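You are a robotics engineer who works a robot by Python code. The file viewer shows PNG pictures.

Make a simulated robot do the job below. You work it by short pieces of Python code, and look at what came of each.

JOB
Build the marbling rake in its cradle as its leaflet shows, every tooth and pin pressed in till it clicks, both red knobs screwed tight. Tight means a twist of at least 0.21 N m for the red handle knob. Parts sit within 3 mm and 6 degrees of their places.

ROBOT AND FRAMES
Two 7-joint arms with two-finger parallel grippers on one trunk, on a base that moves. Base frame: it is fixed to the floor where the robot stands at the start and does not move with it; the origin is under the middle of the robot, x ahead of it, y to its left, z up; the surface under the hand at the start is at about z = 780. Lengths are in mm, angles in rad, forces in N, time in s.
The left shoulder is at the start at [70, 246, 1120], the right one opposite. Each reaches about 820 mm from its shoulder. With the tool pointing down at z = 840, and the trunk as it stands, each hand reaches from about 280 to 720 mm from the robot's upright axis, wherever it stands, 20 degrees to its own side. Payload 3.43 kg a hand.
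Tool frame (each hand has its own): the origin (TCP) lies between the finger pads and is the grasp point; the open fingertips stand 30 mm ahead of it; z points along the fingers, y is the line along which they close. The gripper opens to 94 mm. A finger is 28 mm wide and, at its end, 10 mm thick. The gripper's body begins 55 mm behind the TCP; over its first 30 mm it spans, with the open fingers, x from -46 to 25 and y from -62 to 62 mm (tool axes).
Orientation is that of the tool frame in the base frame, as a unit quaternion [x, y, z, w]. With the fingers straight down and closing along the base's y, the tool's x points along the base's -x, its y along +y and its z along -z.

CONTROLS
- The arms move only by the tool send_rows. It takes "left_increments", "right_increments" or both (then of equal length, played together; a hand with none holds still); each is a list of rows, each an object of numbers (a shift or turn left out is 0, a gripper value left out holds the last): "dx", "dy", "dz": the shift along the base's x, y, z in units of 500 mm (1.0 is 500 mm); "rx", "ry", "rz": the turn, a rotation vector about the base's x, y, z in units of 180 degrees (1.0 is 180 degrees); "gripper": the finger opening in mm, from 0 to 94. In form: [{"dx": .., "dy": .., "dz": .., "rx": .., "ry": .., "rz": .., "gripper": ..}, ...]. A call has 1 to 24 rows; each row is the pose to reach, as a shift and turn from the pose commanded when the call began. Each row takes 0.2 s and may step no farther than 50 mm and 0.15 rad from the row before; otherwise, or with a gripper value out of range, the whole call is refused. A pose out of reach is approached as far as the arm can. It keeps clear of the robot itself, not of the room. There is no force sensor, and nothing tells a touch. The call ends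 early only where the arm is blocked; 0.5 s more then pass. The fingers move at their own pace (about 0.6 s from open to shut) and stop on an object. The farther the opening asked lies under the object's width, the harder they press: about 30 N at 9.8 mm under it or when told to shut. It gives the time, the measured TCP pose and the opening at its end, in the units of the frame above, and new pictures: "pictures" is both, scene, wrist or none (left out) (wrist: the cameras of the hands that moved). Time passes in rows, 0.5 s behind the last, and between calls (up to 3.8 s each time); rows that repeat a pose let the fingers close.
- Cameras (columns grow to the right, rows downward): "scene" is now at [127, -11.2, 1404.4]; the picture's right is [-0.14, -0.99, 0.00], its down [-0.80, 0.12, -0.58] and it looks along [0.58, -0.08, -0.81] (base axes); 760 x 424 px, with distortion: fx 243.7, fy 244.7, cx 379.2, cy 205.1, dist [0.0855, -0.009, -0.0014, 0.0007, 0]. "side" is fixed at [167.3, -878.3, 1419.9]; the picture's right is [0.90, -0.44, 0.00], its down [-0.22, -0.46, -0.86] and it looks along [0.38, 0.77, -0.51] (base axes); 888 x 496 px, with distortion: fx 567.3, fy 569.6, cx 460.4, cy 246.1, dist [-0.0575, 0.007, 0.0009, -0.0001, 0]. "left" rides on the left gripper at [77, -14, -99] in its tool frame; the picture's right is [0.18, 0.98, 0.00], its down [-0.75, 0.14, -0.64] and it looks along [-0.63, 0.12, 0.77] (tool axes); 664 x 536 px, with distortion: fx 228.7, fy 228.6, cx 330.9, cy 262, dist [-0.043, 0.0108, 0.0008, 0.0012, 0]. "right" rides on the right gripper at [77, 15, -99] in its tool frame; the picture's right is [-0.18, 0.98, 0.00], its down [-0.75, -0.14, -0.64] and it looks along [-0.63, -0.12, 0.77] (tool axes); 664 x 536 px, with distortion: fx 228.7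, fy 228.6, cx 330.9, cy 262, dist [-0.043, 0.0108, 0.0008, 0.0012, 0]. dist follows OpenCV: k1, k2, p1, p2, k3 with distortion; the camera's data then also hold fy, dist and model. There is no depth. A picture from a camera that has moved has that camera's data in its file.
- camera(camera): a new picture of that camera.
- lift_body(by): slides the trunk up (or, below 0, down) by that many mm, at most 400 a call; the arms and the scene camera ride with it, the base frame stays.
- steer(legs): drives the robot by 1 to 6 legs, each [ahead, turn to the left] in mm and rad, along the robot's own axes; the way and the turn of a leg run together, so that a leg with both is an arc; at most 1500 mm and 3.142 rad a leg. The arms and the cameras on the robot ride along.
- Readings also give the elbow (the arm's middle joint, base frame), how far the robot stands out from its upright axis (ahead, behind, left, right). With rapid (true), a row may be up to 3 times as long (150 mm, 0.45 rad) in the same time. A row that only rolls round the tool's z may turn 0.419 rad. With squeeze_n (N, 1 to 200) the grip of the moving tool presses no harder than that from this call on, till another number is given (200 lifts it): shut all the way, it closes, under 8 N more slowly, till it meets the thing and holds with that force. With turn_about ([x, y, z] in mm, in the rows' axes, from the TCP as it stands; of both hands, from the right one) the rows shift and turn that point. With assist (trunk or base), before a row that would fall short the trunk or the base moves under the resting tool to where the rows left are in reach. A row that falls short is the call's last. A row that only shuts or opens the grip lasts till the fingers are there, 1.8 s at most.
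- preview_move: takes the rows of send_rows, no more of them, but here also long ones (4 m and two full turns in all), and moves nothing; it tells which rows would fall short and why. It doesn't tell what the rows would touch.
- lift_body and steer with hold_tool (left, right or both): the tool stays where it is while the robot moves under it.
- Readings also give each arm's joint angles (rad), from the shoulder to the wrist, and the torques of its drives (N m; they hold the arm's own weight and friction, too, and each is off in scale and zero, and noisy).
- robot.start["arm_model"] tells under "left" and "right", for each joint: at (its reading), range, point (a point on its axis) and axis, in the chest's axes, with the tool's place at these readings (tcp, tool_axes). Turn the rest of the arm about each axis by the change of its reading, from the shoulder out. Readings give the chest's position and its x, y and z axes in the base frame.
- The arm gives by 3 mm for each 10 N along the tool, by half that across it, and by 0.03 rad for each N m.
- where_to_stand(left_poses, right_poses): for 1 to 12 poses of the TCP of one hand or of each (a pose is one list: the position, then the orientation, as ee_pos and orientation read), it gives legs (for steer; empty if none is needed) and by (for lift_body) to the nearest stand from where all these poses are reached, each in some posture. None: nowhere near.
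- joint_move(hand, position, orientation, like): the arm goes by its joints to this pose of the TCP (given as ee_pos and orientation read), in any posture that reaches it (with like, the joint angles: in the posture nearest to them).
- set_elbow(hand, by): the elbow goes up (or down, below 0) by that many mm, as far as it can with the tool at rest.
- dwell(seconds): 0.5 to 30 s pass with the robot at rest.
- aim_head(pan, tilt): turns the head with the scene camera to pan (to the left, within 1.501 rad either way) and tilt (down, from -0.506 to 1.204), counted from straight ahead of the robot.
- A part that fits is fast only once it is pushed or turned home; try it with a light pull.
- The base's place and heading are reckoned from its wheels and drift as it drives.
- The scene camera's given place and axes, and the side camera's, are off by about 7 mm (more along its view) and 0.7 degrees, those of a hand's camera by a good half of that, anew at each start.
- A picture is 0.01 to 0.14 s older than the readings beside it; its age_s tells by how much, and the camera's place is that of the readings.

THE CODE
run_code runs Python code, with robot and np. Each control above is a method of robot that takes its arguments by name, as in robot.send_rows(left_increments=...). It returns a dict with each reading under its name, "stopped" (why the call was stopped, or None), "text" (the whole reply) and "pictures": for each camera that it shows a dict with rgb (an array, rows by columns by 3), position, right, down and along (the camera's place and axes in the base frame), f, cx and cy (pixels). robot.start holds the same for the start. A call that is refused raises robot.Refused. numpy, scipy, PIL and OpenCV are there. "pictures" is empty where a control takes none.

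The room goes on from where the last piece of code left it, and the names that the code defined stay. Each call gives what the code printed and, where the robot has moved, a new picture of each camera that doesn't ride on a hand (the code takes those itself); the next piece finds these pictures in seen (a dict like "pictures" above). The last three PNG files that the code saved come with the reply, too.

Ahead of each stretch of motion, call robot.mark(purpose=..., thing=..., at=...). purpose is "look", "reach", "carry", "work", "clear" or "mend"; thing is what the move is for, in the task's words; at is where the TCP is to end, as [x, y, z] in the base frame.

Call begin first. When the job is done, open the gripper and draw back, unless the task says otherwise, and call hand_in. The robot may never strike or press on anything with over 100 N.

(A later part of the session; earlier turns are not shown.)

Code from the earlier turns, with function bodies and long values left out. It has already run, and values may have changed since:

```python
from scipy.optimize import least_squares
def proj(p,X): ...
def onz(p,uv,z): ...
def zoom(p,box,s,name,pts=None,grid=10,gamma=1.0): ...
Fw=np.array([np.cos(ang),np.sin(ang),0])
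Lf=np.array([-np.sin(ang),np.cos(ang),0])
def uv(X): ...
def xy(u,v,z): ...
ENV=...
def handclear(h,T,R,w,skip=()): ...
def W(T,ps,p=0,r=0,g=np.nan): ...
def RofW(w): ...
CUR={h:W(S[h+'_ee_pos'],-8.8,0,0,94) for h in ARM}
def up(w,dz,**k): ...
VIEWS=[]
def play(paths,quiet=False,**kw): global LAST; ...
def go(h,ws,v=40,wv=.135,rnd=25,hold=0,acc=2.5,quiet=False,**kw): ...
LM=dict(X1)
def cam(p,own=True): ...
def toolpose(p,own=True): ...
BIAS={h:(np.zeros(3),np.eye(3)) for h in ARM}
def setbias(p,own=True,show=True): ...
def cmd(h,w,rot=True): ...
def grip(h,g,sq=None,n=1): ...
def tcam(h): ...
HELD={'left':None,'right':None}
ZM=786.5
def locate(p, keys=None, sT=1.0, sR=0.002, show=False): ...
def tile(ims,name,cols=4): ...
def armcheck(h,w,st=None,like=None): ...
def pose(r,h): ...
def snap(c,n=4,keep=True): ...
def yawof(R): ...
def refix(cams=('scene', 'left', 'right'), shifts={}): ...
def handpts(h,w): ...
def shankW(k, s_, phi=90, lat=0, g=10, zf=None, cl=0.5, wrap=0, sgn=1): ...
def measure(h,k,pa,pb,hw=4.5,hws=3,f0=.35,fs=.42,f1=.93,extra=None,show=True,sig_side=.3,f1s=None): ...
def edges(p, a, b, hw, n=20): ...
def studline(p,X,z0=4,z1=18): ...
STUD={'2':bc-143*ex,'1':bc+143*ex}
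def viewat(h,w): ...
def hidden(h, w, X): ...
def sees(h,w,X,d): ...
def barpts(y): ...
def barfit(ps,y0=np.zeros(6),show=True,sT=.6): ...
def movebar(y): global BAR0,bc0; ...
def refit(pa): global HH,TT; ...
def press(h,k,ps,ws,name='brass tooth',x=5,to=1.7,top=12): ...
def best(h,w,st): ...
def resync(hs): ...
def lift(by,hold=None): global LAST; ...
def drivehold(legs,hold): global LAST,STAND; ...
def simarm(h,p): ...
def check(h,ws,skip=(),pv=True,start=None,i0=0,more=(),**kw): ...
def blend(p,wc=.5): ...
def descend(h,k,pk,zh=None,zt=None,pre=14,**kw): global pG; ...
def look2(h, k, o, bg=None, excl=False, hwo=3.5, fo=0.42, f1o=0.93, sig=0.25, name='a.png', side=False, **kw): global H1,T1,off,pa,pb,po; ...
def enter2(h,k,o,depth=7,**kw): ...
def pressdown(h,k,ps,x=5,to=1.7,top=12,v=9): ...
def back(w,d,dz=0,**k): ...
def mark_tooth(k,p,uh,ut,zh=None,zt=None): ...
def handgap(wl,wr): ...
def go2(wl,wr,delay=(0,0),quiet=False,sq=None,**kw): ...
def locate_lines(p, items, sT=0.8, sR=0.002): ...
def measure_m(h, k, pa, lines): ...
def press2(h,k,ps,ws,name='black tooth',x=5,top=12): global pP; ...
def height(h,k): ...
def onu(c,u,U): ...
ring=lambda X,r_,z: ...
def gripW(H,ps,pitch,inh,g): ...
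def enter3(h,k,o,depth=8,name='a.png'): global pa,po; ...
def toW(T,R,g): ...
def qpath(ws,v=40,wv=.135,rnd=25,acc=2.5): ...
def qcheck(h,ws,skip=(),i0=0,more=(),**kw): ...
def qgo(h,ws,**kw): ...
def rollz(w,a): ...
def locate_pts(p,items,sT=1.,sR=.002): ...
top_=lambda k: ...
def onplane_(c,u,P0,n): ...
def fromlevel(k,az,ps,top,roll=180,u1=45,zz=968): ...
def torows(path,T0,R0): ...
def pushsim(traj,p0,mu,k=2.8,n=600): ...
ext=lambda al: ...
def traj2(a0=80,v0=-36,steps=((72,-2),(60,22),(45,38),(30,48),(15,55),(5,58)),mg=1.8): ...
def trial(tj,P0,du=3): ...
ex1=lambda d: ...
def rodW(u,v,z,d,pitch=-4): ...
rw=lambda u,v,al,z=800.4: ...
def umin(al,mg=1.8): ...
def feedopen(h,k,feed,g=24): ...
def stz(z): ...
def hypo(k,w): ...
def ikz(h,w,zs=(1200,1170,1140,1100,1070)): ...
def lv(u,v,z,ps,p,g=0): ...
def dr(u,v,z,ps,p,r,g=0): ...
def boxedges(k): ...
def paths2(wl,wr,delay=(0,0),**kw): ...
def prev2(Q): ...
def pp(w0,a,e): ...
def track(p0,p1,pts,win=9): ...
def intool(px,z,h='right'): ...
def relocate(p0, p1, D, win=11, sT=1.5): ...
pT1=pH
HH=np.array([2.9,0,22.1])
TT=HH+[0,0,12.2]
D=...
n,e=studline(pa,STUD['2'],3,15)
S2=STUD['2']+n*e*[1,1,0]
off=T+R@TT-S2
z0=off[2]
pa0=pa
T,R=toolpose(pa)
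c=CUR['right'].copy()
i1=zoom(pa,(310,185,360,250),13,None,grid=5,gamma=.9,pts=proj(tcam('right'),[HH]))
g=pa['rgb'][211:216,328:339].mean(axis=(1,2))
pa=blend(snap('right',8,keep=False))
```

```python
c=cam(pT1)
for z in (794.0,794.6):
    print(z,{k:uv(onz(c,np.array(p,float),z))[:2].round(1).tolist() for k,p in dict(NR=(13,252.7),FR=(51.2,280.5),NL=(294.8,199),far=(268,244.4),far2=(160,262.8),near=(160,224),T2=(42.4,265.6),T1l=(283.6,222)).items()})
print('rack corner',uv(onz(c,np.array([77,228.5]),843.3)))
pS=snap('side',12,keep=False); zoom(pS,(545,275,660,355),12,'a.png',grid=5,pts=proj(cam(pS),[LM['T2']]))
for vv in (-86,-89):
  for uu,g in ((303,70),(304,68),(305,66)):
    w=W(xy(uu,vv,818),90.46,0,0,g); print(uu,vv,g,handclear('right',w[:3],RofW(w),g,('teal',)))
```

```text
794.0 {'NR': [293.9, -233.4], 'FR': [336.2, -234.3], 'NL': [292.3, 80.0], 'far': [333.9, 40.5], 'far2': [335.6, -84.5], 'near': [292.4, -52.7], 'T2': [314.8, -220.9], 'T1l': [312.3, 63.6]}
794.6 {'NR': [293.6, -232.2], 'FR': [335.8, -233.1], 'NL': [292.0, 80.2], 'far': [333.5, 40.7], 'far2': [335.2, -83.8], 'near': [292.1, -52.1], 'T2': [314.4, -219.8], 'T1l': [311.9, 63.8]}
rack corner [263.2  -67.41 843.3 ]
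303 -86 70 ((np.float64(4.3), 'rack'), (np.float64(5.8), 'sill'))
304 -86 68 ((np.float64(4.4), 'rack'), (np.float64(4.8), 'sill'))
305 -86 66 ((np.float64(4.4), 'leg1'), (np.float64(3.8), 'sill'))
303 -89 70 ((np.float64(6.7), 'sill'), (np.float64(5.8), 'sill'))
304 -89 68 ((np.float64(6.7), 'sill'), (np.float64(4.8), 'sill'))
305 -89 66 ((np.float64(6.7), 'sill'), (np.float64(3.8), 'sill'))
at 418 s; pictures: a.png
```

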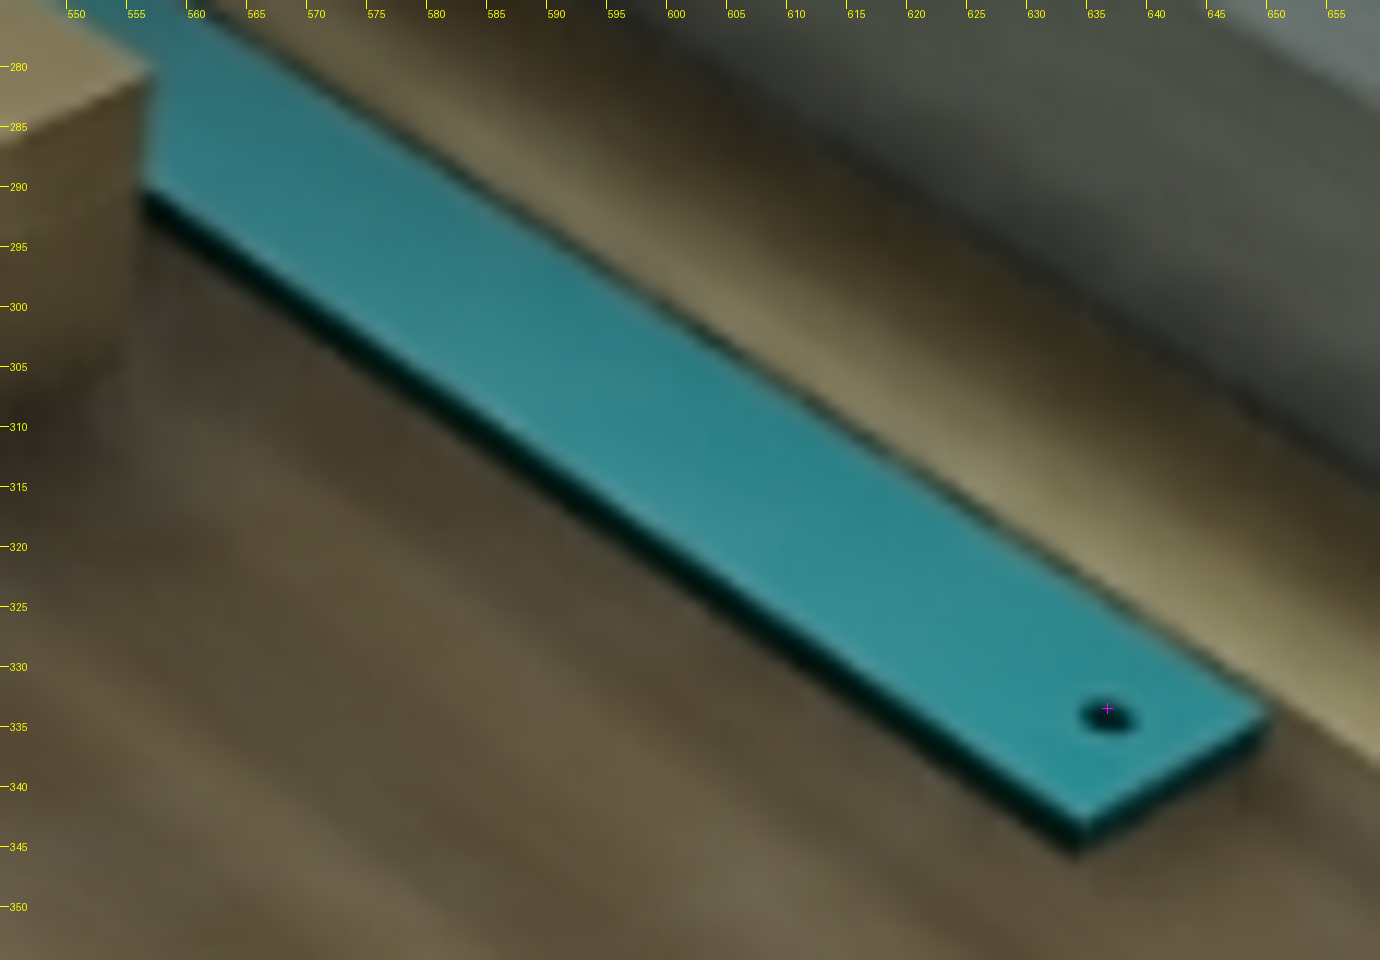

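```python
BIAS['right']=(np.array([.8,-.3,2.2]),np.eye(3))
wp=W(xy(304,-87,ZM+31.2),90.46,0,0,69); wh=W(xy(294,-94,ZM+31.2+42),90.46,0,0,69)
robot.mark(purpose='reach',thing='teal strip',at=wp[:3].tolist())
wr=[up(CUR['right'],34),W(xy(215,-125,925),75,0,0,69),cmd('right',wh)]
if check('right',wr,i0=2,rnd=18,more=[cmd('right',wp)]):
    go('right',wr,rnd=18)
    pH=locate(snap('right',8,keep=False)); print(pH['obs'].keys())
    if pH.get('n',0)<4: pH=blend(pH)
    setbias(pH)
    E=[xy(u_,v_,794.5) for v_ in (-170,-140,-110) for u_ in (292.7-(v_+87)*.008,335-(v_+87)*.008)]+[xy(359,v_,z) for v_ in (-150,-120,-90,-60) for z in (878,895)]+[xy(263,-67.4,843.3)]
    zoom(pH,(0,0,664,360),2.8,'a.png',pts=proj(cam(pH),E),grid=20)
```

```text
16 rows; fingers 11.9 rack @15; body 23.4 sill @15 arm 33 q [ 1.15  0.8   2.09  0.83 -1.34 -1.84 -0.8 ] True OK
t=421.4 right T=[ 744.18 -212.75  859.8 ] err=[-0.94 -0.14  2.3 ] rot=[-0.12  0.4   0.08] w=68.1 q=[ 1.16  0.8   2.08  0.82 -1.33 -1.85 -0.8 ] elb=[ -42. -135. 1076.] chest=1152.3 
dict_keys(['F8'])
bias [-0.32 -0.07  2.2 ] [-0.12  0.4   0.08] true-reading [ 0.62  0.07 -0.1 ]
at 421 s; pictures: scene, side, a.png
```

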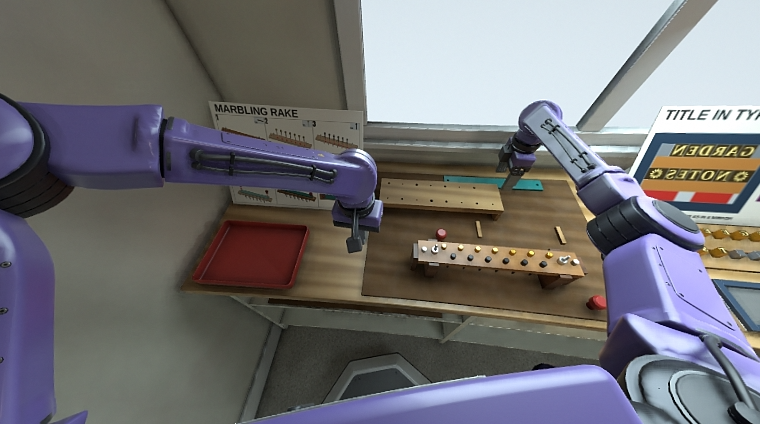

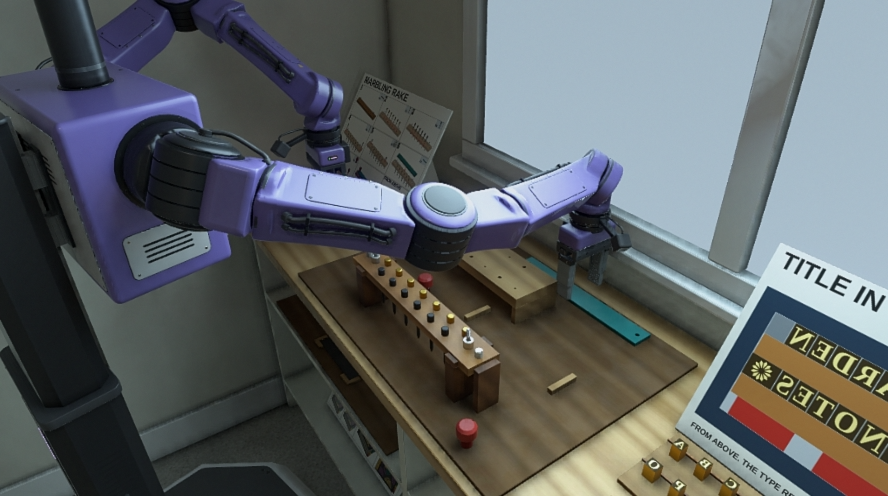

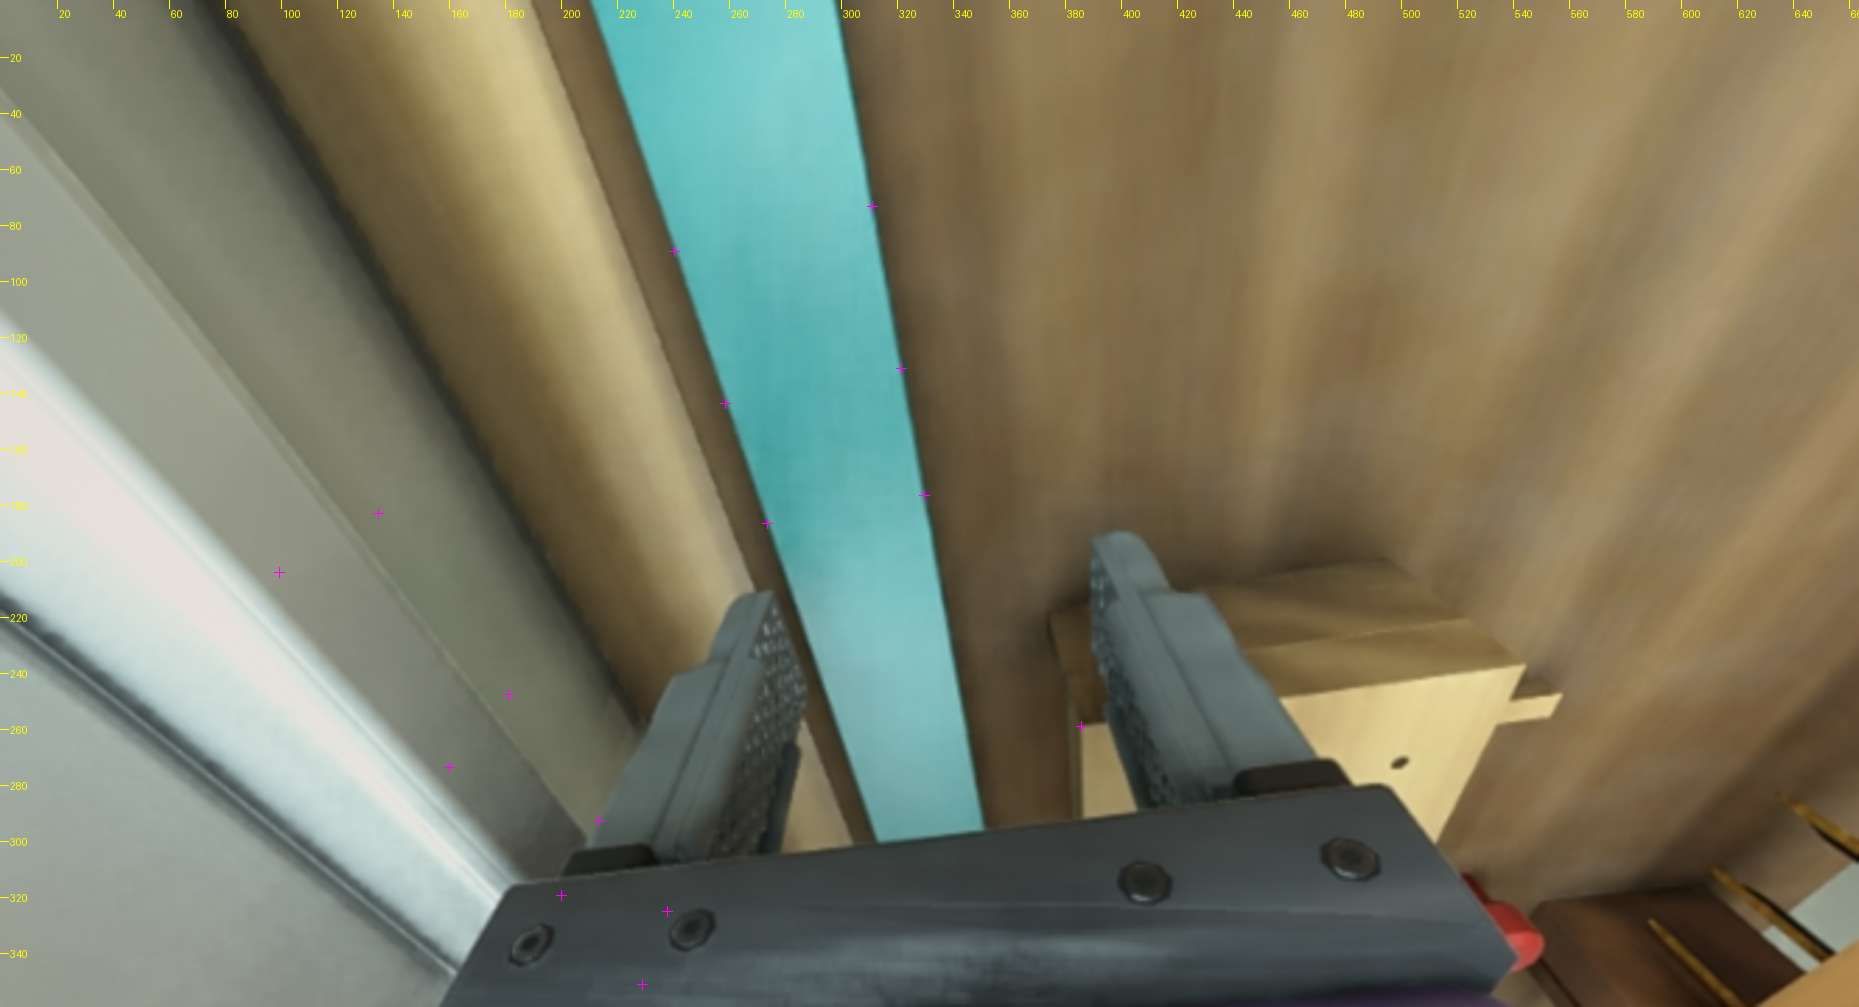

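```python
po=locate(snap('left',8,keep=False))
def sillpts(p,vs): return proj(cam(p),[xy(359,v_,z) for v_ in vs for z in (878,895)])
i1=zoom(po,(0,310,150,400),6.4,None,pts=sillpts(po,(-250,-150,-50,50)),gamma=1.2)
i2=zoom(pT1,(500,260,664,400),5.8,None,pts=sillpts(pT1,(250,290,330)),gamma=1.2)
tile([i1,i2],'a.png')
print([(v['id'],uv(cam(v)['position']).round(),np.round(v['along'],2)) for v in VIEWS[14:]])
```

```text
[(14, array([ 27., 304., 968.]), array([-0.35, -0.01, -0.94])), (15, array([ 28., 305., 939.]), array([-0.35, -0.01, -0.94])), (16, array([-100.,  133.,  919.]), array([ 0.83, -0.5 ,  0.27])), (17, array([333., 212., 989.]), array([-0.44,  0.48, -0.76])), (18, array([333., 214., 917.]), array([-0.43,  0.47, -0.77])), (19, array([334., 215., 916.]), array([-0.44,  0.46, -0.77])), (20, array([-111.,  -85.,  894.]), array([ 0.81, -0.11,  0.58])), (21, array([ -93., -351., 1115.]), array([ 0.54,  0.19, -0.82])), (22, array([-108.,  -84.,  853.]), array([ 0.81, -0.11,  0.58])), (23, array([ -93., -351., 1115.]), array([ 0.54,  0.19, -0.82])), (24, array([ -48., -154., 1059.]), array([ 0.53,  0.35, -0.77])), (25, array([ -89.,  151., 1071.]), array([ 0.64,  0.08, -0.76])), (26, array([ 107., -153.,  980.]), array([ 0.18,  0.14, -0.97]))]
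at 421 s; pictures: a.png
```

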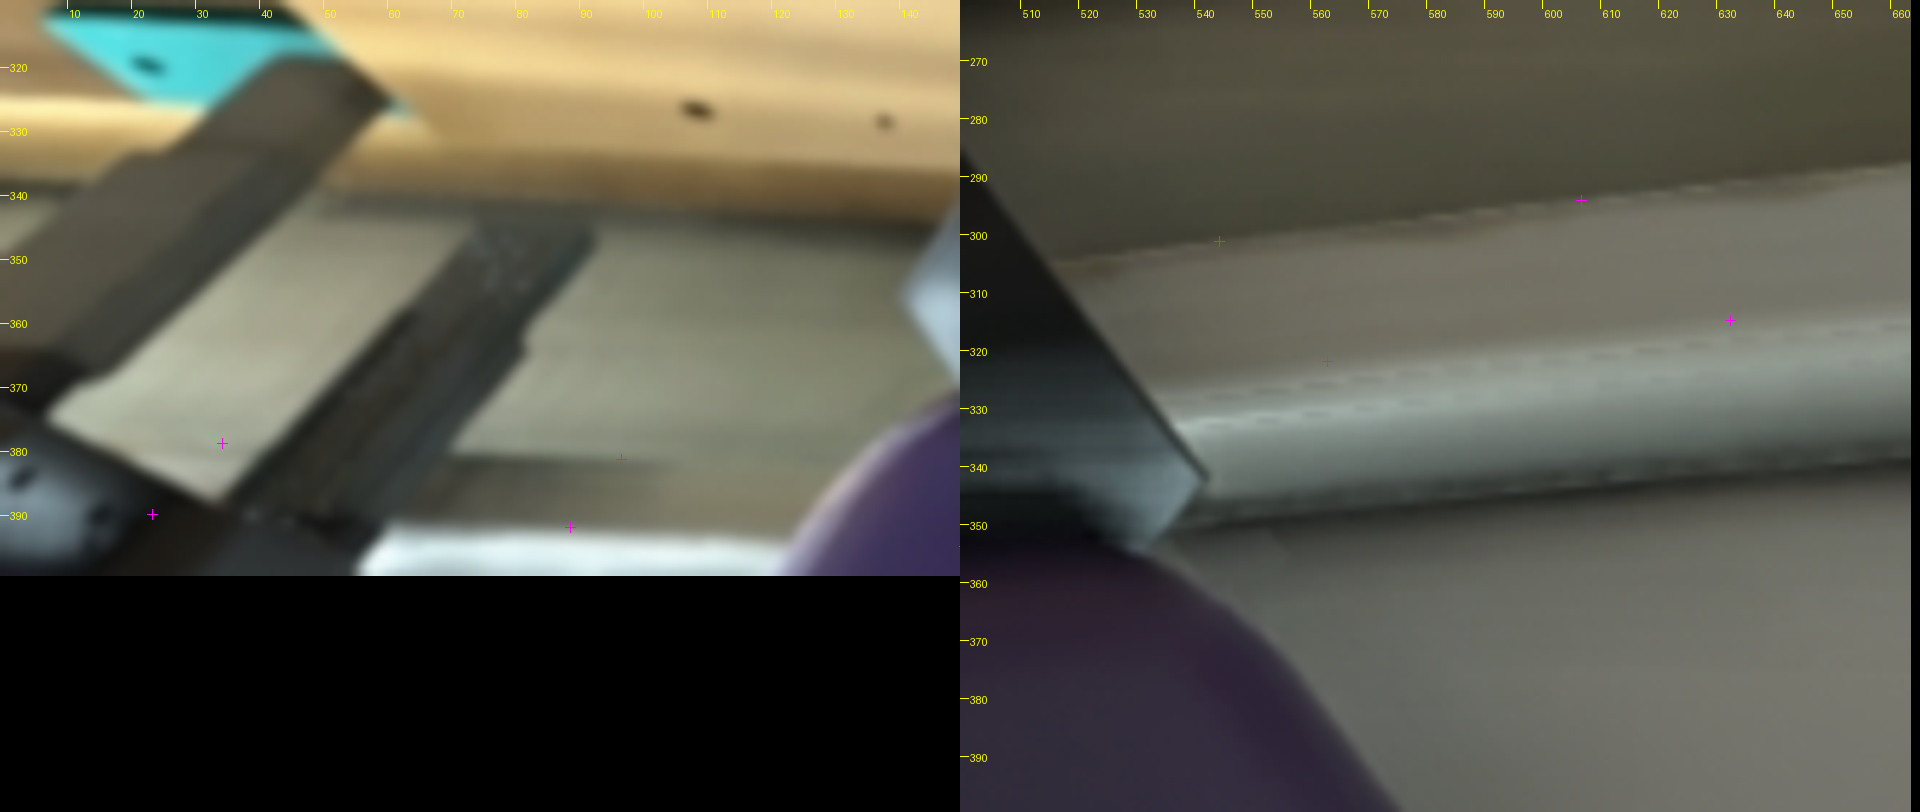

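```python
BIAS['right']=(np.array([.2,-.1,2.3]),np.eye(3))
wp=W(xy(305,-87,ZM+31.3),90.46,0,0,69); c=cmd('right',wp)
go('right',[up(c,14),c],v=16,acc=1.6,rnd=6)
pG=blend(snap('right',8,keep=False)); pS=snap('side',12,keep=False)
zoom(pG,(140,100,520,320),4.5,'a.png',pts=proj(cam(pG),E[:6]),grid=20); zoom(pS,(545,250,660,355),9,'b.png',grid=5,gamma=.7)
```

```text
t=422.9 right T=[ 754.59 -203.75  818.5 ] err=[-0.93  0.47  3.  ] rot=[-0.1   0.24  0.08] w=68.1 q=[ 1.17  0.66  2.03  0.57 -1.4  -1.71 -0.96] elb=[ -26.  -95. 1071.] chest=1152.3
at 423 s; pictures: scene, side, a.png, b.png
```

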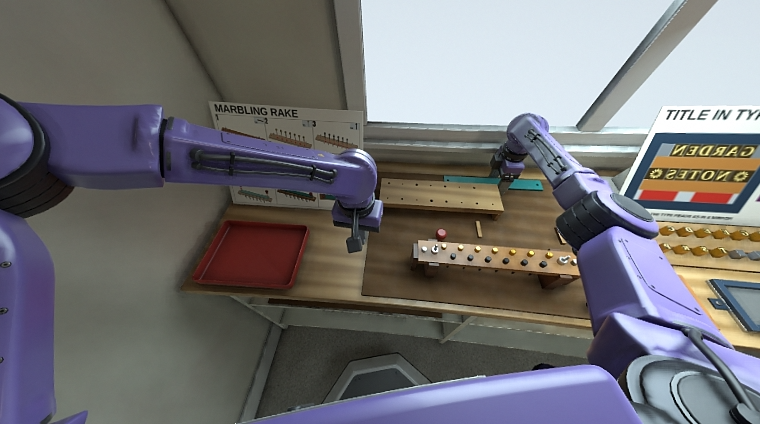

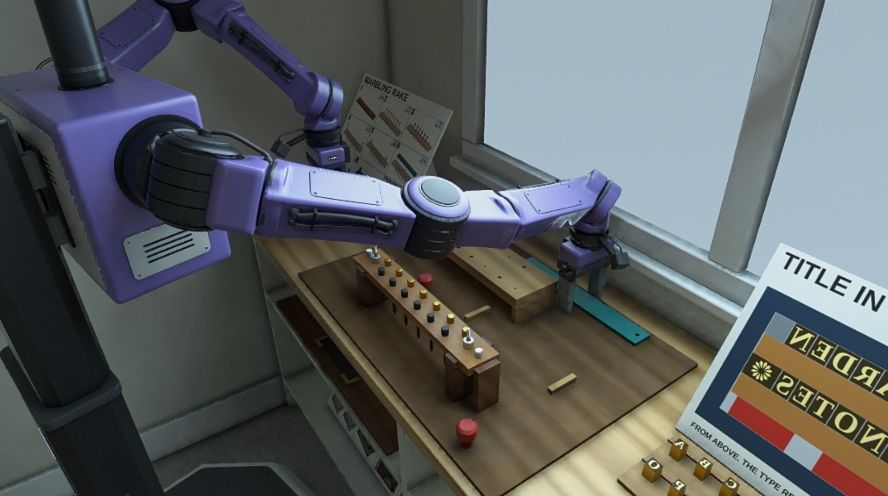

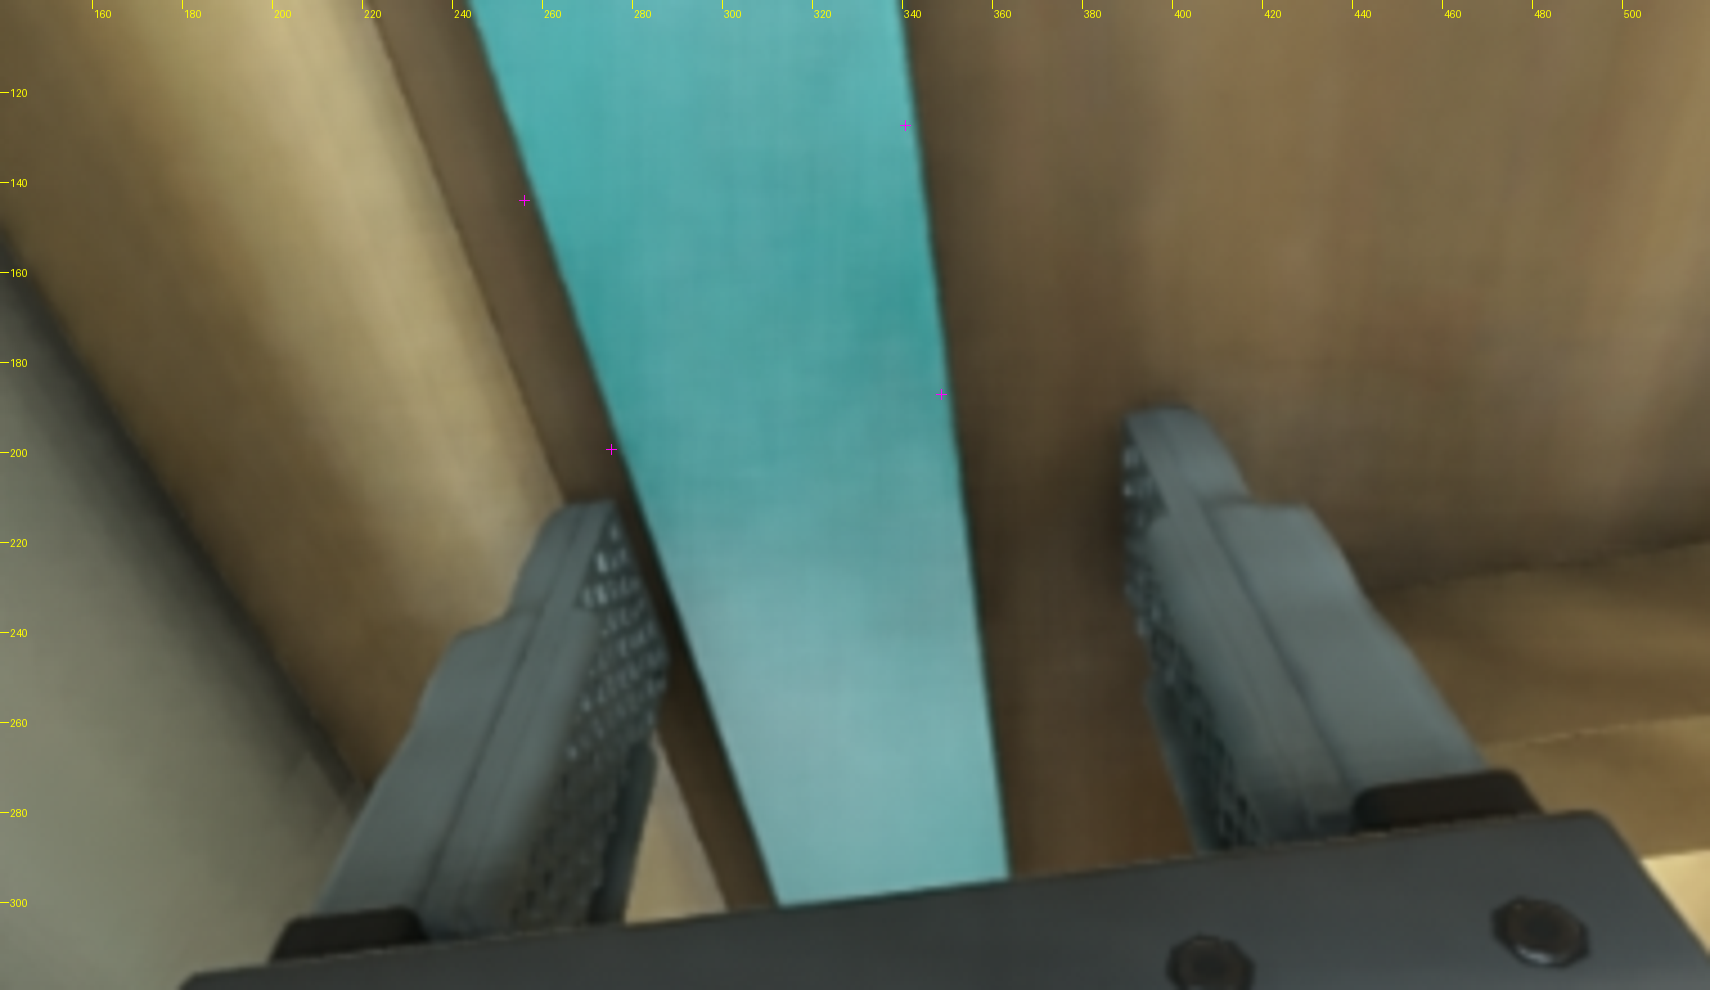

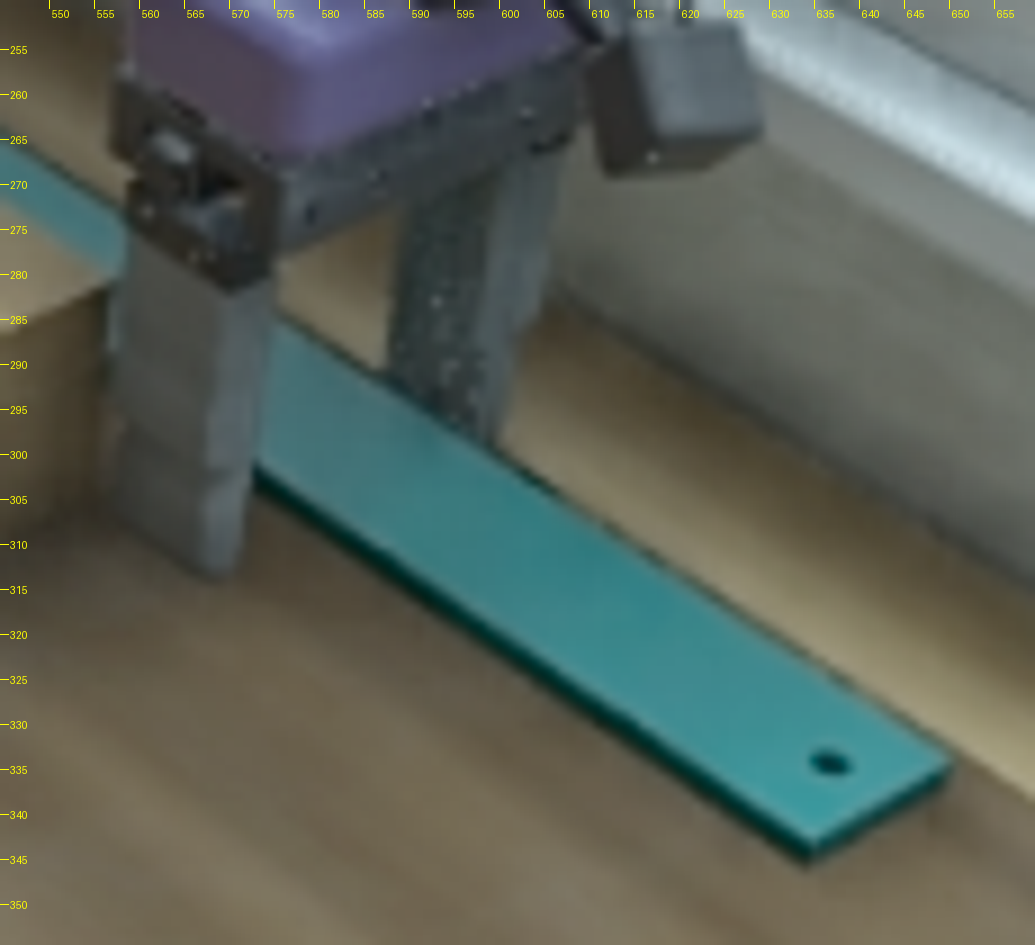

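```python
c=up(CUR['right'],-.8)
play({'right':np.array([up(c,0,g=g) for g in (60,52,44,30,0,0,0)])},squeeze_n=200)
pG=blend(snap('right',8,keep=False)); pS=snap('side',12,keep=False); po=locate(snap('left',8,keep=False))
zoom(pG,(180,0,480,320),3.2,'a.png',grid=20); zoom(pS,(525,250,660,355),9,'b.png',grid=5,gamma=.7)
```

```text
t=425.7 right T=[ 754.49 -203.65  818.3 ] err=[-1.03  0.57  3.6 ] rot=[0.   0.   0.08] w=40.8 q=[ 1.17  0.67  2.03  0.58 -1.4  -1.7  -0.96] elb=[ -29.  -95. 1070.] chest=1152.3
at 426 s; pictures: scene, side, a.png, b.png
```

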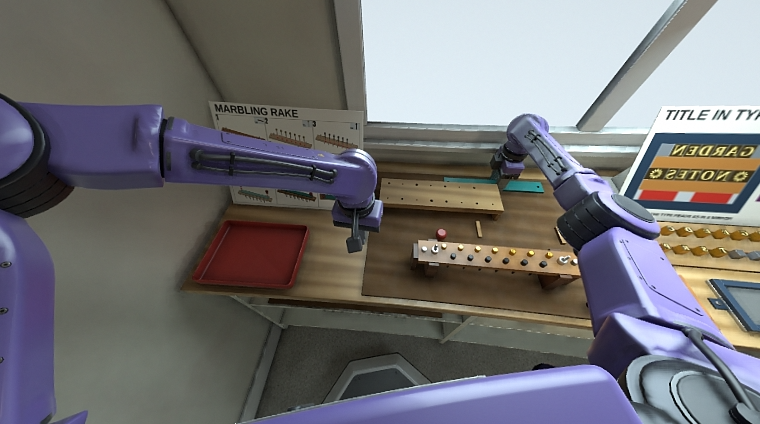

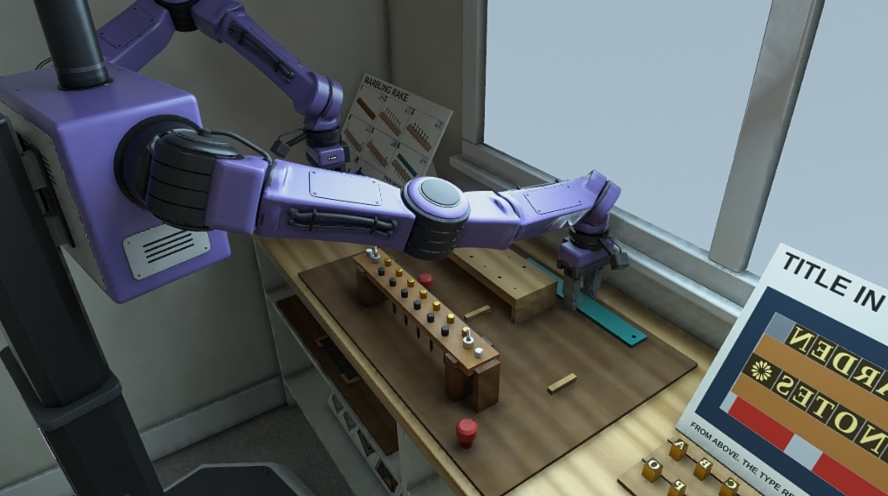

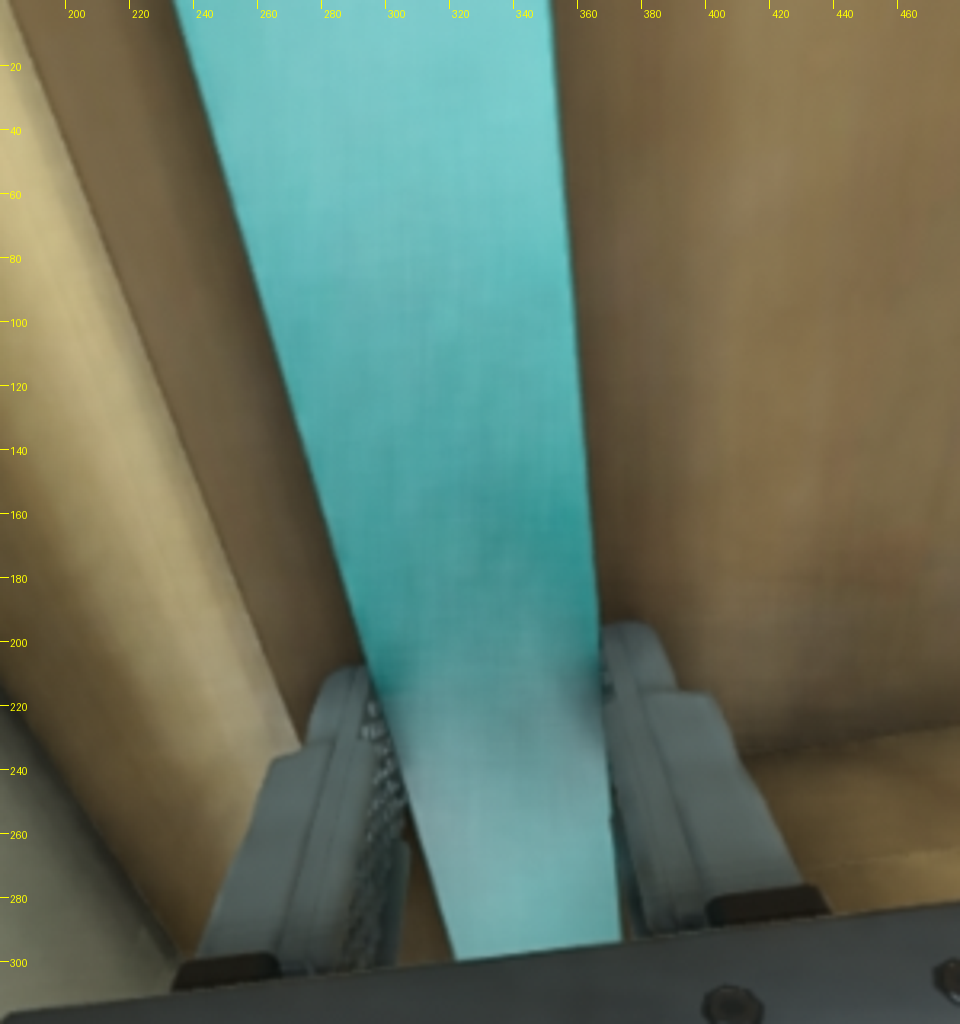

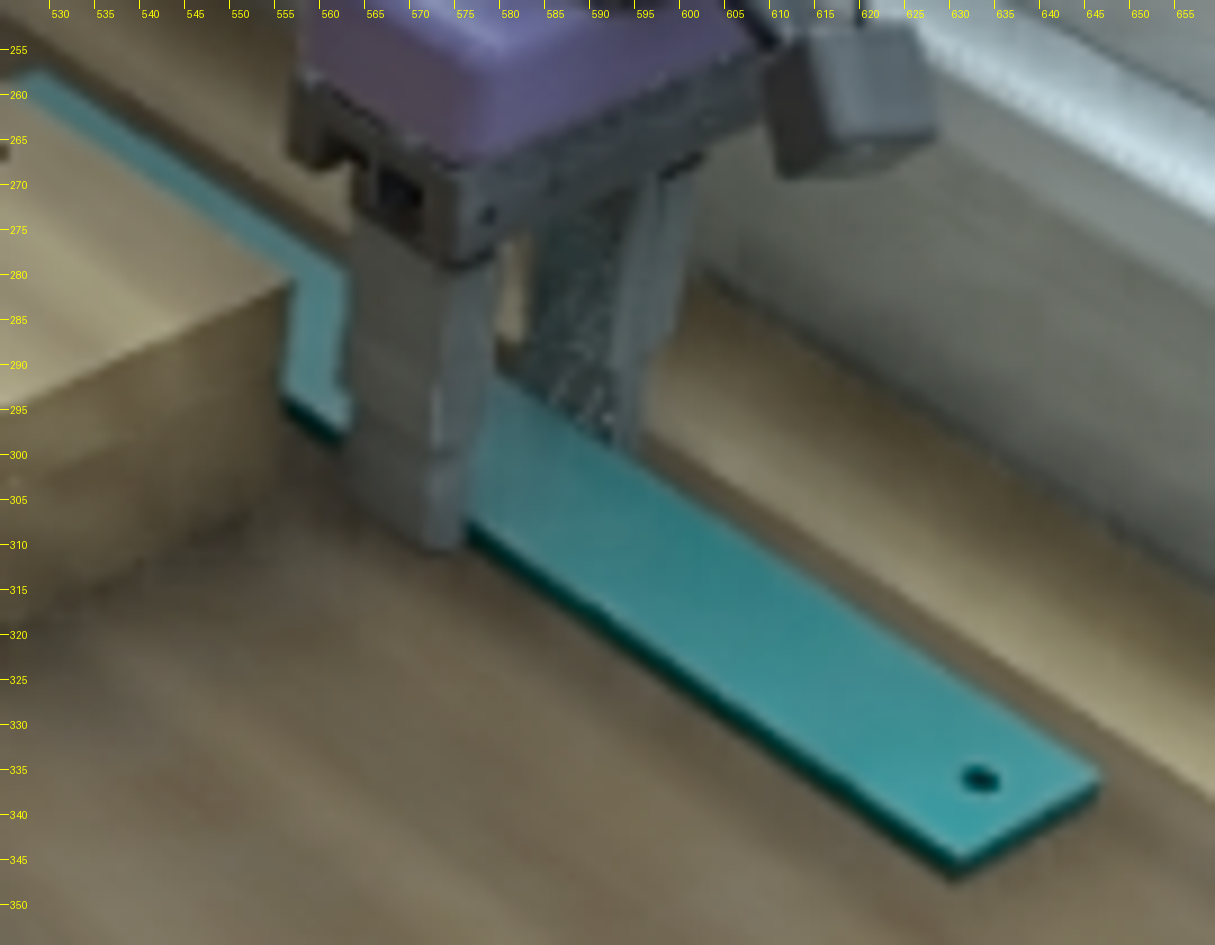

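```python
def stripfit(p,rows=list(range(4,186,4))+list(range(262,292,4)),wd=42.,show=True):
    a=p['rgb'].astype(float); s=(a[...,1]+a[...,2])/2-a[...,0]; L=[];Rr=[]
    lum=a[...,1]
    for r in rows:
        m=np.where(s[r,200:420]>18)[0]+200
        if len(m)<30: continue
        for lst,x0,sg in ((L,m[0],1),(Rr,m[-1],-1)):
            xs=np.arange(x0-5,x0+6); y=a[r,xs,2]; lo,hi=y[:2].mean(),y[-2:].mean()
            if abs(hi-lo)<25: continue
            f=(y-lo)/(hi-lo); lst.append((xs[-1]+.5-f.sum(),r))
    L=np.array(L);Rr=np.array(Rr); tc=tcam('right')
    def res(x):
        out=[]
        for P_,sg in ((L,-1),(Rr,1)):
            X=np.array([onplane_(tc,u_,np.array([0,0,x[2]]),np.array([-x[3],0,1.])) for u_ in P_]); out.append(X[:,1]-(x[0]+x[1]*X[:,0]+sg*wd/2))
        return np.concatenate(out)
    s_=least_squares(res,[0,0,25,0],loss='soft_l1',f_scale=.1); x=s_.x
    if show: print('y0 %.2f yaw %.3f deg z %.2f pitch %.2f deg rms %.2f'%(x[0],np.degrees(x[1]),x[2],np.degrees(x[3]),np.median(np.abs(s_.fun))),len(L),len(Rr))
    return x
xs0=stripfit(pG); T,R=toolpose(pG); print(T,uv(T))
print('T2 by side cam',uv(onz(cam(pS),np.array([633.4,336.2]),794.3)),'before',uv(onz(cam(pS),np.array([636.7,334.3]),794.3)))
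X1t,X2t=-154.3,131.7; zt=24.6
HELD['right']=np.array([[x,y,z,0] for x in np.linspace(X1t-13,X2t+13,27) for y in (-21,0,21) for z in (zt,zt+7.5)]); ENV.pop('teal',None)
ax=STUD['1']-STUD['2']; psS=np.degrees(np.arctan2(ax@Lf,ax@Fw)); print(psS,np.linalg.norm(ax))
wt=W([0,0,0],psS,0,0,0); wt[:3]=(STUD['1']+STUD['2'])/2+[0,0,32+7]-RofW(wt)@np.array([(X1t+X2t)/2,0,zt+7.5]); print(uv(wt[:3]))
w0=CUR['right'].copy(); wa=up(w0,90); wa[:3]-=Fw*5; wb=cmd('right',up(wt,14)); wb[:3]+=Fw*70
ws=[wa,wb,cmd('right',wt)]
check('right',ws,i0=0,rnd=20,v=36); print(handgap(CUR['left'],wt),armcheck('right',wt),armcheck('right',up(wt,-27)))
print([sees('left',CUR['left'],STUD['1']+[0,0,z],Fw) for z in (32,46)])
```

```text
y0 -0.06 yaw 0.494 deg z 23.23 pitch -0.14 deg rms 0.03 54 54
[ 755.16 -203.93  817.55] [304.5  -86.53 817.55]
T2 by side cam [ 305.88 -217.81  794.3 ] before [ 314.65 -217.73  794.3 ]
90.45576978144302 286.44998573234386
[  2.11 -15.21 942.47]
14 rows; fingers 19.1 rack @1; body 4.4 sill @0 held [3, 18, 16, 29, 37, 45, 52, 59, 67, 59, 39, 10, 7, 4] arm 22 q [ 1.03  1.66  2.02  2.38 -1.05 -1.78 -0.05] True OK
223.3 arm env 164..194 q4 2.38 arm env 140..167 q4 2.37
[(array([ 66., 207.]), np.float64(26.0), np.float64(0.61)), (array([ 46., 217.]), np.float64(26.0), np.float64(0.56))]
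at 426 s; pictures: scene, side
```

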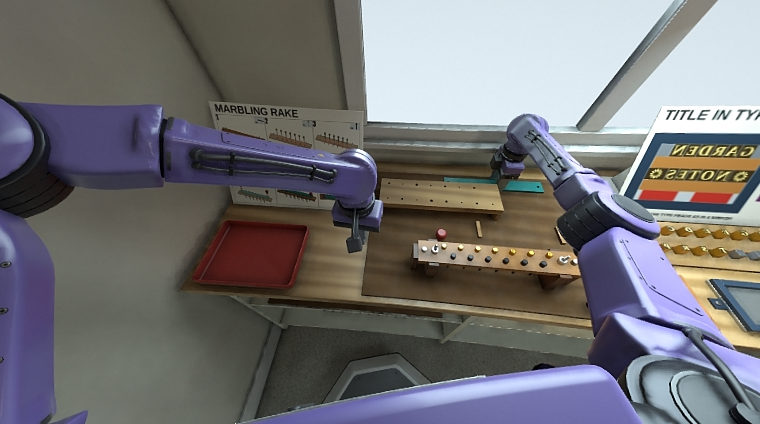

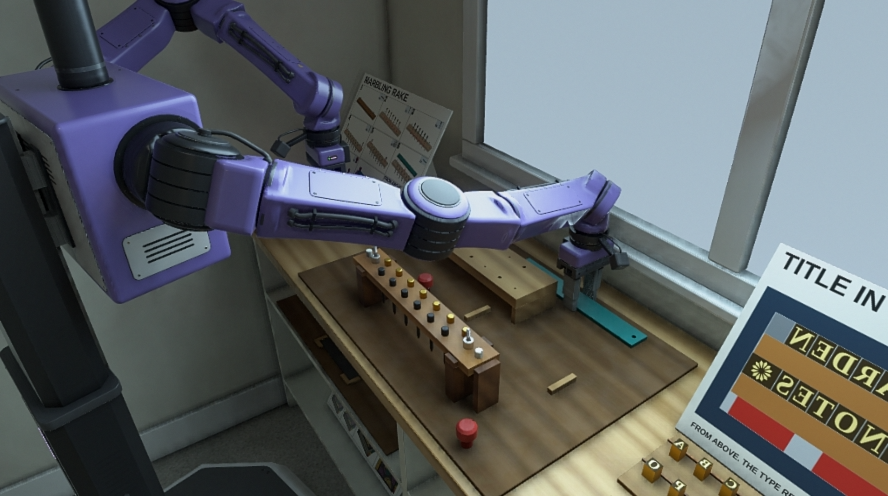

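```python
zt=23.3; BIAS['right']=(np.array([.5,-.2,2.8]),np.eye(3))
wt=W([0,0,0],psS,0,0,0); wt[:3]=(STUD['1']+STUD['2'])/2+[0,0,32+8]-RofW(wt)@np.array([(X1t+X2t)/2,0,zt+7.8])
robot.mark(purpose='carry',thing='teal strip over the two studs',at=up(wt,-28)[:3].tolist())
wa=up(w0,92); wa[:3]-=Fw*7; wb=cmd('right',up(wt,14)); wb[:3]+=Fw*70
ws=[wa,wb,cmd('right',wt)]
go('right',ws,rnd=20,v=34,acc=3)
pa=blend(snap('right',12,keep=False)); po=locate(snap('left',12,keep=False)); pS=snap('side',16,keep=False); pc=snap('scene',16,keep=False); print(po['obs'].keys())
xs1=stripfit(pa)
def holesW(T,R,x,dx=0): return [T+R@np.array([X+dx,x[0]+x[1]*X,x[2]+x[3]*X]) for X in (X1t,X2t)]
T,R=toolpose(pa); h1,h2=holesW(T,R,xs1); print(uv(h1)-uv(STUD['1']),uv(h2)-uv(STUD['2']))
zoom(po,(0,160,170,270),9,'a.png',grid=5,pts=proj(cam(po),[h1,STUD['1']+[0,0,12],top_('E1')]))
zoom(pS,(440,300,505,375),13,'b.png',grid=5,pts=proj(cam(pS),[h2,STUD['2']+[0,0,12],top_('E2')]),gamma=.8)
zoom(pa,(180,0,480,320),3.2,'c.png',grid=20)
```

```text
t=429.3 right T=[ 445.23 -179.28  942.2 ] err=[0.31 0.23 2.53] rot=[0.   0.   0.09] w=40.8 q=[ 1.11  1.66  1.94  2.39 -1.05 -1.79 -0.05] elb=[-214. -275. 1162.] chest=1154.4 
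dict_keys(['F5', 'F6', 'F7', 'F8', 'B7'])
y0 -5.77 yaw 4.362 deg z -43.56 pitch 45.46 deg rms 0.83 54 49
[ 17.14   0.28 236.62] [-4.21  0.53  9.66]
at 429 s; pictures: scene, side, a.png, b.png, c.png
```

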